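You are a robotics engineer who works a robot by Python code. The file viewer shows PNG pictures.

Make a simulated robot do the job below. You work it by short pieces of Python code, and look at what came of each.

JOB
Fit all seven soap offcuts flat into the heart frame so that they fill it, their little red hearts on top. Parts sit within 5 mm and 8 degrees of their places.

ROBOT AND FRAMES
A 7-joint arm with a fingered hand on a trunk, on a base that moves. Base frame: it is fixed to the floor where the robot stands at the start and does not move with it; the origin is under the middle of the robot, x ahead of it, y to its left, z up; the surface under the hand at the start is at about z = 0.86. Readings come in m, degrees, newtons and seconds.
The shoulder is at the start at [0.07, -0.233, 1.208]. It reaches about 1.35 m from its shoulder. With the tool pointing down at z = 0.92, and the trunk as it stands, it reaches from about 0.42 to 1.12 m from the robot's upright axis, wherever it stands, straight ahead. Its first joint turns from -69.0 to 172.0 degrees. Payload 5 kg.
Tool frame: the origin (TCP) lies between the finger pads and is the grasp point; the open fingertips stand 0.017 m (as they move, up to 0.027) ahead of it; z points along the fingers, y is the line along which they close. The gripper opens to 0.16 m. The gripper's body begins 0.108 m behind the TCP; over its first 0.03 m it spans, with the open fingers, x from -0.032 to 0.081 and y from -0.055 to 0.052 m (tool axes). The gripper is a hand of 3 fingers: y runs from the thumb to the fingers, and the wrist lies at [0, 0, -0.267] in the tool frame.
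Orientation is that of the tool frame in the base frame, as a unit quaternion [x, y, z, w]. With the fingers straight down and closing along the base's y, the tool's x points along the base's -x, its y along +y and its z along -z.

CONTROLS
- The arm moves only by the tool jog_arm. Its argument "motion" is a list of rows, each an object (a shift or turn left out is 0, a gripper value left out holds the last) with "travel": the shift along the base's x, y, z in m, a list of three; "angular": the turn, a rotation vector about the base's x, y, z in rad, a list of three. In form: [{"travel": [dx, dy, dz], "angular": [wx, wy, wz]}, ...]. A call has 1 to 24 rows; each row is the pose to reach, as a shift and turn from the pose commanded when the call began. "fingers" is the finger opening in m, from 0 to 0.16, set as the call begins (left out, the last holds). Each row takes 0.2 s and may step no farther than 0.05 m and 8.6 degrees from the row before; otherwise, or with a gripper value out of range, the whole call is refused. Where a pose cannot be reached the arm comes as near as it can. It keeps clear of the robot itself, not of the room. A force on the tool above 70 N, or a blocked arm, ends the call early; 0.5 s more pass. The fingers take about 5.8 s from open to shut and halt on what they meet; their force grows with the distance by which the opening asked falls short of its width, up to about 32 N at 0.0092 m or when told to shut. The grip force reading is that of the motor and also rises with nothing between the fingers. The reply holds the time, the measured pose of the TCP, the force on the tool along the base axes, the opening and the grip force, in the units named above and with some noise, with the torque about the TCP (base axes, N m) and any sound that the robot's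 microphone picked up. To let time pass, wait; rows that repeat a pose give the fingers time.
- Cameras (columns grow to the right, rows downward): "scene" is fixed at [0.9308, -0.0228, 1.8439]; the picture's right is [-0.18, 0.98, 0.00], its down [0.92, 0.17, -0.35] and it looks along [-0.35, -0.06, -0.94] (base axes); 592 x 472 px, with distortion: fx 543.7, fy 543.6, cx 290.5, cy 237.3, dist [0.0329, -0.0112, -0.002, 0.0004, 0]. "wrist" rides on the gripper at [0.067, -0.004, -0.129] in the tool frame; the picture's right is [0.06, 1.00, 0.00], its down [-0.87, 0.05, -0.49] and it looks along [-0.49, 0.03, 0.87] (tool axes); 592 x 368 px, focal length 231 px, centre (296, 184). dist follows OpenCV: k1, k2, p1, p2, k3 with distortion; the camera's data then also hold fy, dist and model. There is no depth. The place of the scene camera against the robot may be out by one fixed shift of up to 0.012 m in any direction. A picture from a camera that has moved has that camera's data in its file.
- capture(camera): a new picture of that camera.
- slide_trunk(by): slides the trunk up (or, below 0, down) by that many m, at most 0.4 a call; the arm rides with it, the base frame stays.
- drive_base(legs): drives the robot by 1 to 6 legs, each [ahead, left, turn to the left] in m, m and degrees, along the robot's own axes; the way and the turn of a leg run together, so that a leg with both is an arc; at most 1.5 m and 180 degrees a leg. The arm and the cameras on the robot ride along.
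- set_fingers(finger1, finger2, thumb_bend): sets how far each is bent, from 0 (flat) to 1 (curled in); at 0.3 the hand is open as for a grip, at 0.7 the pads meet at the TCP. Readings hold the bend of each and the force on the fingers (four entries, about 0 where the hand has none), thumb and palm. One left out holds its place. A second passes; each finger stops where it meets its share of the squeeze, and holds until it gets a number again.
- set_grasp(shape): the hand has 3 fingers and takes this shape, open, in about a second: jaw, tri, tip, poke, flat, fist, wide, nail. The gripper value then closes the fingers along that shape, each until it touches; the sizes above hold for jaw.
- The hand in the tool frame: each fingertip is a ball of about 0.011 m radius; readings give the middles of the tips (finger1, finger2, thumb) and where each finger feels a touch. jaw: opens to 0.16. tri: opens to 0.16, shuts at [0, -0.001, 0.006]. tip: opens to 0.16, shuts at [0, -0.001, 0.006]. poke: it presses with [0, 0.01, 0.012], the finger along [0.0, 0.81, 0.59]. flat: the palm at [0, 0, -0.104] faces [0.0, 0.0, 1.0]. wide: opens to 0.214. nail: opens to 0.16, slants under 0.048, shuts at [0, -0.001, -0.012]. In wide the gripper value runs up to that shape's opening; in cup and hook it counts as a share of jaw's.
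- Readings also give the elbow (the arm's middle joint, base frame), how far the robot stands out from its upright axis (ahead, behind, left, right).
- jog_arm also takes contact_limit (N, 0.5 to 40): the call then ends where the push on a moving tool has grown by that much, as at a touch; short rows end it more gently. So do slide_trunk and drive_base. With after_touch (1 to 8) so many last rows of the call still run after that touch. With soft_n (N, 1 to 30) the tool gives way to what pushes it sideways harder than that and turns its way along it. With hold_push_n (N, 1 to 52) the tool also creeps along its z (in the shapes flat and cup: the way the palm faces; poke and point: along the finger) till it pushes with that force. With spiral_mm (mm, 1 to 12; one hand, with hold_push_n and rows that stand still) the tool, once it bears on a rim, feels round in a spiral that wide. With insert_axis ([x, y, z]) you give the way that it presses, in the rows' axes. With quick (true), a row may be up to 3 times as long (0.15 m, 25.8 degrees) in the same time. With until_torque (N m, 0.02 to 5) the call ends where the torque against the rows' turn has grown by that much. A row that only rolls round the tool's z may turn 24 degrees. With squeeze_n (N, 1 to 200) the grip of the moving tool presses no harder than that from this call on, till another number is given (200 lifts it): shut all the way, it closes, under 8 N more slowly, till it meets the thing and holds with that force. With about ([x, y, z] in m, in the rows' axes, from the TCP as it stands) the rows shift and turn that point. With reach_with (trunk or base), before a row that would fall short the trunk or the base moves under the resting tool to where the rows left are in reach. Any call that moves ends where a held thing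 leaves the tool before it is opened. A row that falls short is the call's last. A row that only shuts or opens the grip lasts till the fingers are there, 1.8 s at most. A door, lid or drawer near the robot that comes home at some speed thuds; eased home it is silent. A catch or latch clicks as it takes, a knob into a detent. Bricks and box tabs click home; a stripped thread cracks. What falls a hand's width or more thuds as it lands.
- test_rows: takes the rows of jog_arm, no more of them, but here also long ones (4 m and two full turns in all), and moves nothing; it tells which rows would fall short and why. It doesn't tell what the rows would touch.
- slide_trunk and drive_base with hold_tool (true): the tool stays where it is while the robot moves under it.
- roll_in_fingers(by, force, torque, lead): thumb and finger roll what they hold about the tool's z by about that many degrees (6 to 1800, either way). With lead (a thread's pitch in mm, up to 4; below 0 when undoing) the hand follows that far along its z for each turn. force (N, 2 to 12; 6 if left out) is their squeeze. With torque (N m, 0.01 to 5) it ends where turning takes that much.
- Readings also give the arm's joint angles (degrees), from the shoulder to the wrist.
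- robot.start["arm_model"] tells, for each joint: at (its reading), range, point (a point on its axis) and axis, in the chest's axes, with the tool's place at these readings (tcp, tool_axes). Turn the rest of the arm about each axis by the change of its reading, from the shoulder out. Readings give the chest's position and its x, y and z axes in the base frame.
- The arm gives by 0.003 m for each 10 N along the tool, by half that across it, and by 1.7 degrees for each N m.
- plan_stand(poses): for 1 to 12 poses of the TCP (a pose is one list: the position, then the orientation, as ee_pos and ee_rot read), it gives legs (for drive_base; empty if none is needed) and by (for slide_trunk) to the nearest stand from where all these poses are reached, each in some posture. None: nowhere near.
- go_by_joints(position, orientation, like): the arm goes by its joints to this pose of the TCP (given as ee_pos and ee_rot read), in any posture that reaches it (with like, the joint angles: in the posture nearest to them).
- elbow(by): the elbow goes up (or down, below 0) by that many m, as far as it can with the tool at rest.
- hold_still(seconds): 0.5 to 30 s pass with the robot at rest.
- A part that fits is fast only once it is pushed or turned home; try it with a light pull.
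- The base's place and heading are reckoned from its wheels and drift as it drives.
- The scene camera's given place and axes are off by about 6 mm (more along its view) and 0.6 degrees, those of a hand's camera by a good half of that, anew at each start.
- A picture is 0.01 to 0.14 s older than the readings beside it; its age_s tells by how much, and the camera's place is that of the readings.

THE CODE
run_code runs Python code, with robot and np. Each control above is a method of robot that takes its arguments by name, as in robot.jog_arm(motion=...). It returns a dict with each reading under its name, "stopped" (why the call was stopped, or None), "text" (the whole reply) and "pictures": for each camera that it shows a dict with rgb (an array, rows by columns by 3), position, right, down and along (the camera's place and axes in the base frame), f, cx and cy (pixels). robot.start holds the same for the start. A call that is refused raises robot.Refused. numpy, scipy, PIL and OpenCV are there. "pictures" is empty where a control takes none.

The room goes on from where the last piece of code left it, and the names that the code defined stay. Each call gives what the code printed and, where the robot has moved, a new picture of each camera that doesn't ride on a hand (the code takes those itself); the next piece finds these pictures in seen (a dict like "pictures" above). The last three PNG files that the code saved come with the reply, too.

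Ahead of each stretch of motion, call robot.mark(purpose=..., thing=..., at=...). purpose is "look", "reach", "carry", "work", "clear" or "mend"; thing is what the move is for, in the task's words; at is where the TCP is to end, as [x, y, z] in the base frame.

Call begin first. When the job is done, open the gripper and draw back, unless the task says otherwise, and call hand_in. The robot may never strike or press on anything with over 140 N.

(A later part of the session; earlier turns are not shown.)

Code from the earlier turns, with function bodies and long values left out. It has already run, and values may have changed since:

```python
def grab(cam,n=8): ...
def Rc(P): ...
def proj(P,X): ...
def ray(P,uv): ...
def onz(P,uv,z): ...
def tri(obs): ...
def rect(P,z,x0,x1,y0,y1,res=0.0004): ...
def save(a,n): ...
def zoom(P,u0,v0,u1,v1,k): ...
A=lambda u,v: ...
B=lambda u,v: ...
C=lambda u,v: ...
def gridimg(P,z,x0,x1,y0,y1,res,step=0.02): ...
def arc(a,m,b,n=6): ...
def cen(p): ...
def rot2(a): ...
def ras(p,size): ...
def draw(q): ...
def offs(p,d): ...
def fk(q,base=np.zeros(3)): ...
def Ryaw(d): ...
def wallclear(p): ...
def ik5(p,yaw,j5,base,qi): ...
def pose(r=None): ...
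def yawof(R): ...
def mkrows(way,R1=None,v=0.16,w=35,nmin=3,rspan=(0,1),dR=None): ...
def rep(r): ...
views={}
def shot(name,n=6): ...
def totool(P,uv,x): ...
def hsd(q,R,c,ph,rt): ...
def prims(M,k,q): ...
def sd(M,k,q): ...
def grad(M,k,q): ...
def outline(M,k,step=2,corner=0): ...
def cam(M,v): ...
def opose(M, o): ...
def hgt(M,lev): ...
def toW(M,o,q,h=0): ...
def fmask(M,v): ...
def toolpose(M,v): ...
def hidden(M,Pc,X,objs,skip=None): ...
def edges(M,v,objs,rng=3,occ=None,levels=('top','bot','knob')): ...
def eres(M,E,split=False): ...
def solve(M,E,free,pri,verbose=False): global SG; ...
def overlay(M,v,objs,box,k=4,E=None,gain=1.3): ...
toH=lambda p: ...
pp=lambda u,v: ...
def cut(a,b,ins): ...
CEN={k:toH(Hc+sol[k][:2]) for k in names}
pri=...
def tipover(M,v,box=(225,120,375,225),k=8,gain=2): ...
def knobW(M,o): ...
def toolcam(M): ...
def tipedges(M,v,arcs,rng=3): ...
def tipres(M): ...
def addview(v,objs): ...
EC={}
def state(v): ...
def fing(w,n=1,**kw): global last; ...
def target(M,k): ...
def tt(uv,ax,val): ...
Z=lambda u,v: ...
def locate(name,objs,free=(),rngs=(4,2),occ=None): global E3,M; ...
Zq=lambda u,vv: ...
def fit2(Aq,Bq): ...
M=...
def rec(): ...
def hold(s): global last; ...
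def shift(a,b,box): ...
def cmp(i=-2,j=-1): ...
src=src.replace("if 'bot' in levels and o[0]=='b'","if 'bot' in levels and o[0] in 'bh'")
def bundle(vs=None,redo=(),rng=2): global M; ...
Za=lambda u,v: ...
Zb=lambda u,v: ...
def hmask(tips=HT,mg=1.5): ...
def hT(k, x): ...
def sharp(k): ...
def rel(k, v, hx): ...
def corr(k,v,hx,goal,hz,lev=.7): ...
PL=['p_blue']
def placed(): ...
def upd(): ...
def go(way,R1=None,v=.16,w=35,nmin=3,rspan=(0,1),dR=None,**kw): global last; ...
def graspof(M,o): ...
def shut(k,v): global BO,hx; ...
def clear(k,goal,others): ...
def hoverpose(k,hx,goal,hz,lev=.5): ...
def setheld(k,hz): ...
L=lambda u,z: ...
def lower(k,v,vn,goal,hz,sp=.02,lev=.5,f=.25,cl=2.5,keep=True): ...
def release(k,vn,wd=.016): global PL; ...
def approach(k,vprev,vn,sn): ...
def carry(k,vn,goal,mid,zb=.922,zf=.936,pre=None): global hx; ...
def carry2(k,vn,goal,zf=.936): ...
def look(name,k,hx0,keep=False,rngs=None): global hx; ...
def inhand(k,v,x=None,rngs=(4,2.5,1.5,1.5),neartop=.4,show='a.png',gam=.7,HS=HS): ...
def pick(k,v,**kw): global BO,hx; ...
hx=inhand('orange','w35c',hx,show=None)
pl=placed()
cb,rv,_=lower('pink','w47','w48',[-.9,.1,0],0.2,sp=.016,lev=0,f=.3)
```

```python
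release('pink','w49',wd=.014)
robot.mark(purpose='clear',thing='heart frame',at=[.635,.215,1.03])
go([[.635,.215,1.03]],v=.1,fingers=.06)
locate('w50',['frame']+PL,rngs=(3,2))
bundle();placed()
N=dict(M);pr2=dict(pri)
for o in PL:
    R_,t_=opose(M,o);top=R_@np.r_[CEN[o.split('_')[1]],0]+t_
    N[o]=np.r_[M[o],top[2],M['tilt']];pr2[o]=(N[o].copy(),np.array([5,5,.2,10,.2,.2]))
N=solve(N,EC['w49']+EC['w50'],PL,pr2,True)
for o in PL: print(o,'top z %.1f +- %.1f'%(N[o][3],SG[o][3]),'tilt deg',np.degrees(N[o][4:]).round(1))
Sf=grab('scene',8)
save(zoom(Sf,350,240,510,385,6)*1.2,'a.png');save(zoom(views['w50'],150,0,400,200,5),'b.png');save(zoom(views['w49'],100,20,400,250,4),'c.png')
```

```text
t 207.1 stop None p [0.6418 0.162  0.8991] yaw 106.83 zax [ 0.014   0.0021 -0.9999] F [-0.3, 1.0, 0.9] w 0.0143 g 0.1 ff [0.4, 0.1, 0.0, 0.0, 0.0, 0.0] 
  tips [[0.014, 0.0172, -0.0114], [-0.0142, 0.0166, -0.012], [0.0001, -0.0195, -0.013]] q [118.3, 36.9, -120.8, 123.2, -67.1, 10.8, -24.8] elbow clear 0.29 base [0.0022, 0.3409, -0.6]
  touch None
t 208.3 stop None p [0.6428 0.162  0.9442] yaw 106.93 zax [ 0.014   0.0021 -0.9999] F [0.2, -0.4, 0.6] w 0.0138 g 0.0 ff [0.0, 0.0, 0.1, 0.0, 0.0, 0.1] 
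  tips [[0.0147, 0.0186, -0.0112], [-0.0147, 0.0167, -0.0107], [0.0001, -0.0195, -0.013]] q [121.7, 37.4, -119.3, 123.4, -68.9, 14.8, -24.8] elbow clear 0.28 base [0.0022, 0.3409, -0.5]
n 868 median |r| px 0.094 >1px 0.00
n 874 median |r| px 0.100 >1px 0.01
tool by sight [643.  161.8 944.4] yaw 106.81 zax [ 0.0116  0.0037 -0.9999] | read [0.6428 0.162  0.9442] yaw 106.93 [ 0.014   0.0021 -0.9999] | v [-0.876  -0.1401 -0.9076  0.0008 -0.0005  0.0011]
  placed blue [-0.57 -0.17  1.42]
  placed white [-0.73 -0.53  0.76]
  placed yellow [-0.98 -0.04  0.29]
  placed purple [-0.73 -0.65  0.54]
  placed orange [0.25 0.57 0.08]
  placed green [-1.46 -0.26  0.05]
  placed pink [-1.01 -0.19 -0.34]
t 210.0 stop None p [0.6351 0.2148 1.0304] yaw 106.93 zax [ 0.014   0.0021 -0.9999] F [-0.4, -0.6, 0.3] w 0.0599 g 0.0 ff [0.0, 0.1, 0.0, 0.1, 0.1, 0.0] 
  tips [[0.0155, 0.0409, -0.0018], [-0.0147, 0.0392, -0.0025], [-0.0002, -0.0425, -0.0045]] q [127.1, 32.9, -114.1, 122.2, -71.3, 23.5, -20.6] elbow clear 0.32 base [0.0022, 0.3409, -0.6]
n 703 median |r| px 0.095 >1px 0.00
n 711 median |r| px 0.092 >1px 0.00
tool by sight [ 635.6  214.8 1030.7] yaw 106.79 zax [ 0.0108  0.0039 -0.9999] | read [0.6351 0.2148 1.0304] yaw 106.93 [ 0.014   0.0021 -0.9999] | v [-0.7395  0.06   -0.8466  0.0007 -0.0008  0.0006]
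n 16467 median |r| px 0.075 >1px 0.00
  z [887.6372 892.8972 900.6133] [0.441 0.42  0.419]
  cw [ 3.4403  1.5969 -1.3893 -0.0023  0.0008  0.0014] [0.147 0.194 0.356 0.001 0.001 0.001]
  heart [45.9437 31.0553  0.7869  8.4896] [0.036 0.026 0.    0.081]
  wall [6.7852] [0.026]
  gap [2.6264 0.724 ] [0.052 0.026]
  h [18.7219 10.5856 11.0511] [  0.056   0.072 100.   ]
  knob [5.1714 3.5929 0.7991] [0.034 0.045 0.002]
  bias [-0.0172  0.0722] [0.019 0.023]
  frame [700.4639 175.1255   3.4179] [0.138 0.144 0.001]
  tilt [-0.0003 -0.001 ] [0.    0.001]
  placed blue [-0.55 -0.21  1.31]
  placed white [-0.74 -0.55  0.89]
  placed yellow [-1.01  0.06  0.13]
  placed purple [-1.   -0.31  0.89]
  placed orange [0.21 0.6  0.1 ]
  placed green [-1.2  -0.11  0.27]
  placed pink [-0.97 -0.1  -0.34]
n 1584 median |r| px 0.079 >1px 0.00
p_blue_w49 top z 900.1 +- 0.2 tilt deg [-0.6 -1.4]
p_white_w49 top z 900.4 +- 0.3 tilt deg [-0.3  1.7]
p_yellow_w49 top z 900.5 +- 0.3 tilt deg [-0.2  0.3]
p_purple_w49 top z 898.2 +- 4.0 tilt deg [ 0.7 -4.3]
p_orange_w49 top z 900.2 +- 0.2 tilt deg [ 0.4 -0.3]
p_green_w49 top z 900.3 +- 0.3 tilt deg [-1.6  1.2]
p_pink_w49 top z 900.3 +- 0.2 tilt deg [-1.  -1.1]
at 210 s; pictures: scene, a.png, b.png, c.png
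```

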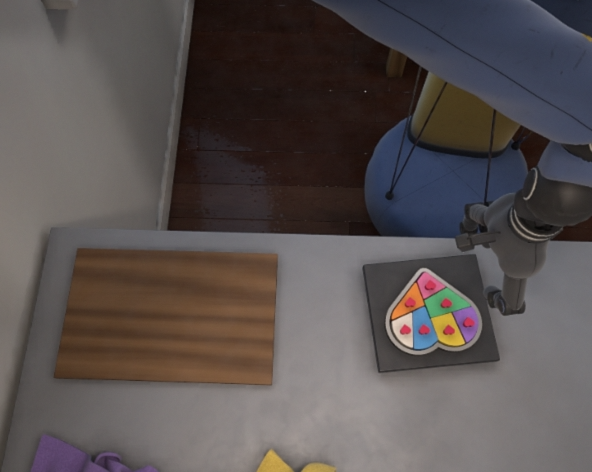

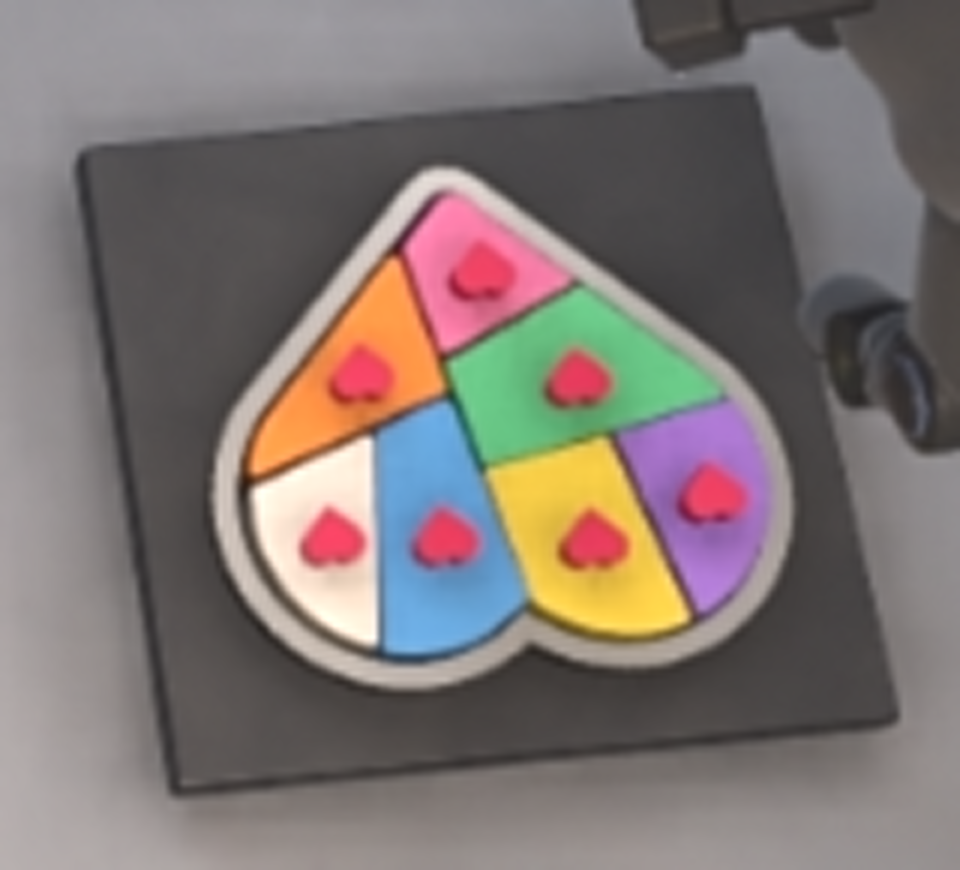

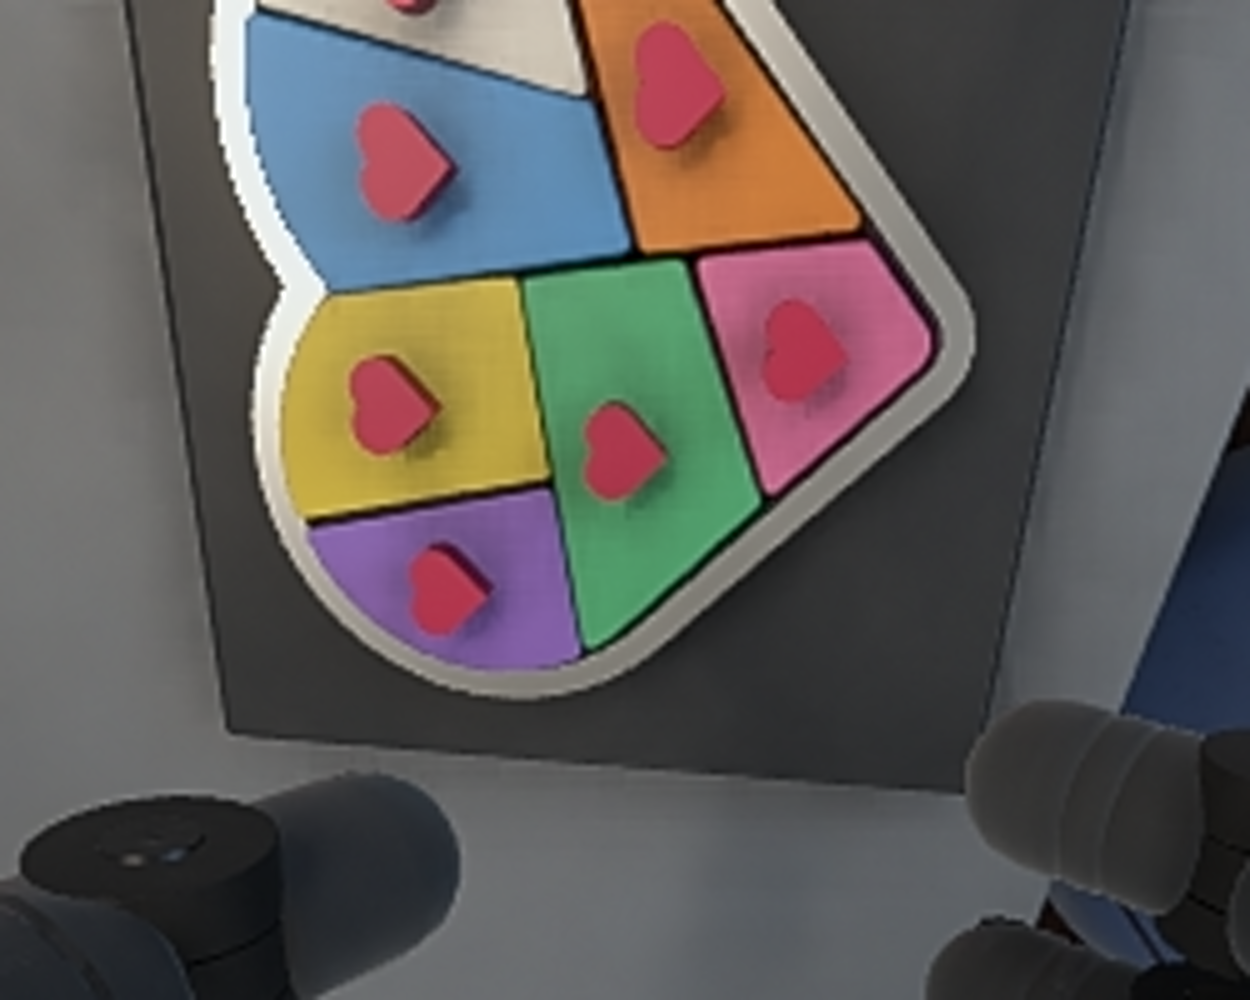

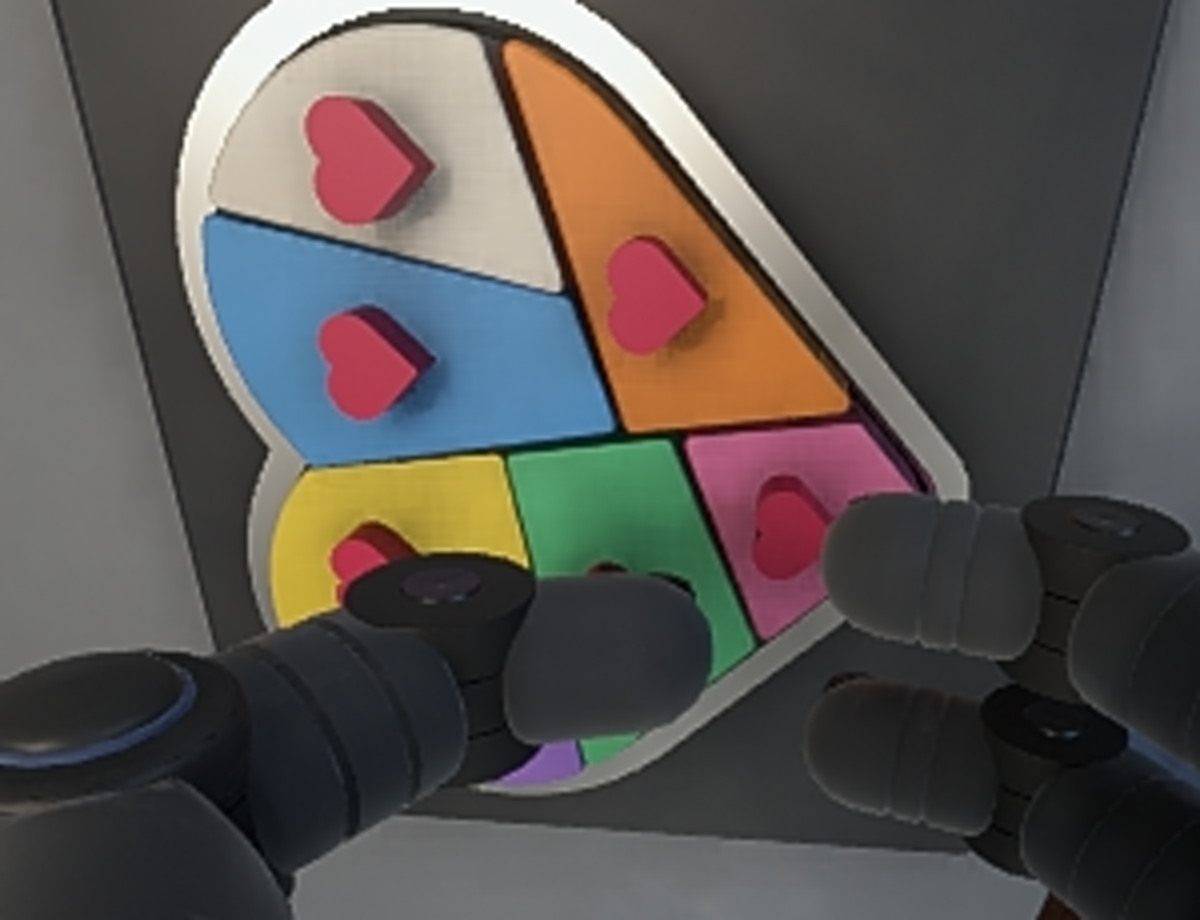

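```python
views['sf']=Sf;o='p_purple_w49';allo=['frame']+PL
for vs in (['w50','sf'],['w50','w34','w39']):
    Ep=sum((edges(M,v,[o],2,allo) for v in vs),[])
    N2=dict(M);N2[o]=pr2[o][0].copy();N2=solve(N2,Ep,[o],pr2,True)
    print(vs,'top z %.1f +- %.1f'%(N2[o][3],SG[o][3]),'tilt',np.degrees(N2[o][4:]).round(1),'+-',np.degrees(SG[o][4:]).round(1))
```

```text
n 109 median |r| px 0.096 >1px 0.00
['w50', 'sf'] top z 902.1 +- 0.8 tilt [-3.8 -8.4] +- [1.4 1. ]
n 242 median |r| px 0.106 >1px 0.01
['w50', 'w34', 'w39'] top z 901.5 +- 0.2 tilt [ 2.2 -0. ] +- [0.4 0.4]
at 210 s; pictures: none, as the robot has not moved
```

```python
src2=src.replace("else: sig=pr@np.array([.3,.59,.11])","elif k=='purple': sig=pr@np.array([0,-1.,1.])*1.5\n            else: sig=pr@np.array([.3,.59,.11])")
Eold={v:edges(M,v,[o],2,allo) for v in ('w50','w34','w39','w45','w49','sf')}
exec(src2)
Enew={v:edges(M,v,[o],2,allo) for v in Eold}
def sel(E,arc):
    out=[]
    for e in E:
        m=(e['pi']==0)==arc if e['k']=='purple' else np.full(len(e['pi']),not arc)
        if m.any(): out.append({a:(b[m] if isinstance(b,np.ndarray) else b) for a,b in e.items()})
    return out
for vs in (['w50','w49','w45'],['w50','w34','w39','w45','w49']):
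    Ep=sum((sel(Eold[v],False)+sel(Enew[v],True) for v in vs),[])
    N2=dict(M);N2[o]=pr2[o][0].copy();N2=solve(N2,Ep,[o],pr2,True)
    print(vs,'top z %.1f +- %.1f'%(N2[o][3],SG[o][3]),'tilt',np.degrees(N2[o][4:]).round(1),'+-',np.degrees(SG[o][4:]).round(1))
ims=[]
for v in ('w50','w34','w39','sf'):
    c=proj(cam(M,v),toW(M,o,CEN['purple'])).astype(int);r=25 if v=='sf' else 50
    ims.append(overlay(M,v,[o],(c[0]-r,c[1]-r*4//5,c[0]+r,c[1]+r*4//5),300/r,None,1.2))
save(np.vstack([np.hstack(ims[:2]),np.hstack(ims[2:])]),'a.png')
```

```text
n 124 median |r| px 0.083 >1px 0.00
['w50', 'w49', 'w45'] top z 900.2 +- 0.4 tilt [-0.6  1.2] +- [0.5 0.5]
n 338 median |r| px 0.088 >1px 0.00
['w50', 'w34', 'w39', 'w45', 'w49'] top z 900.5 +- 0.1 tilt [-0.5  0.2] +- [0.2 0.3]
at 210 s; pictures: a.png
```

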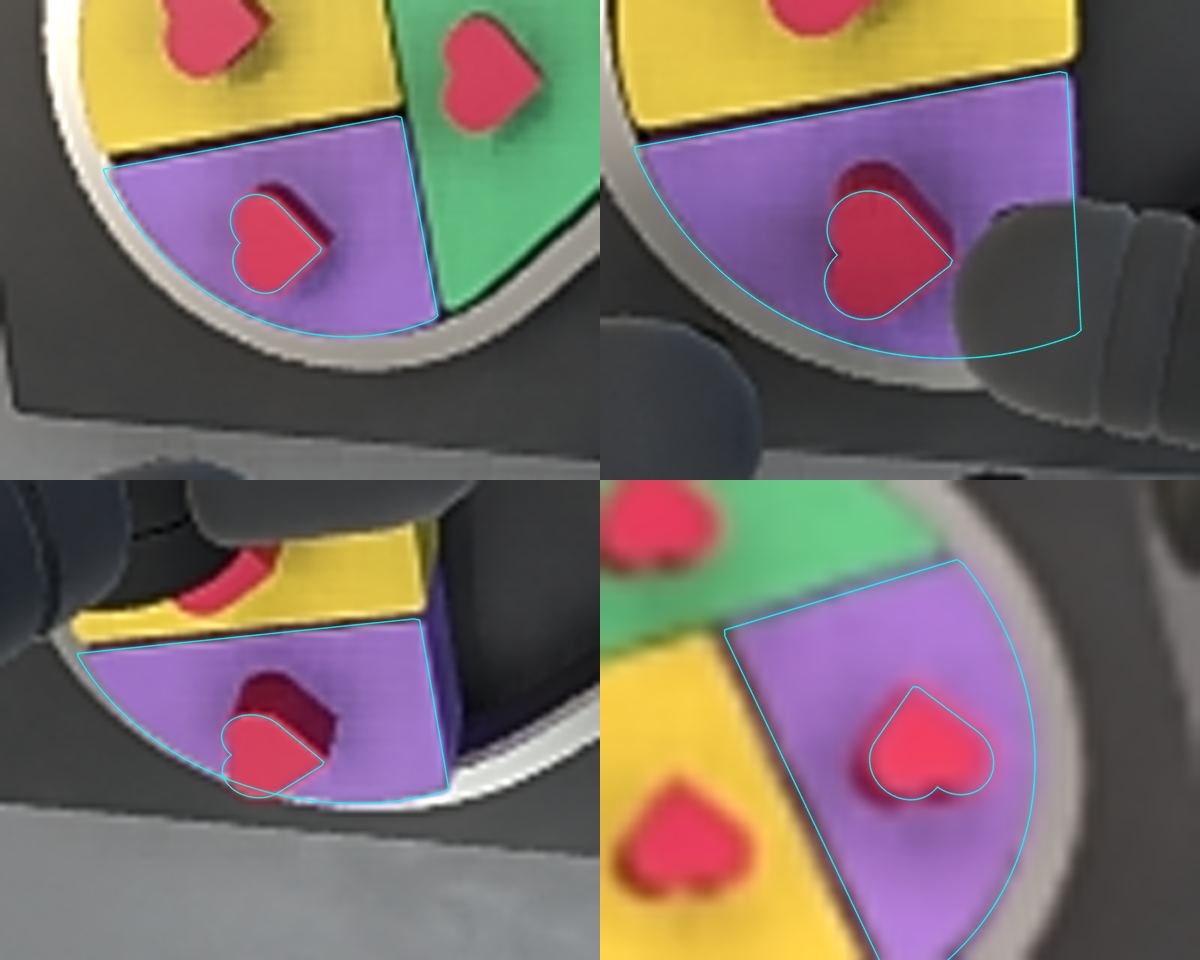

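Request:
hand_in()

```text
Handed in.
```

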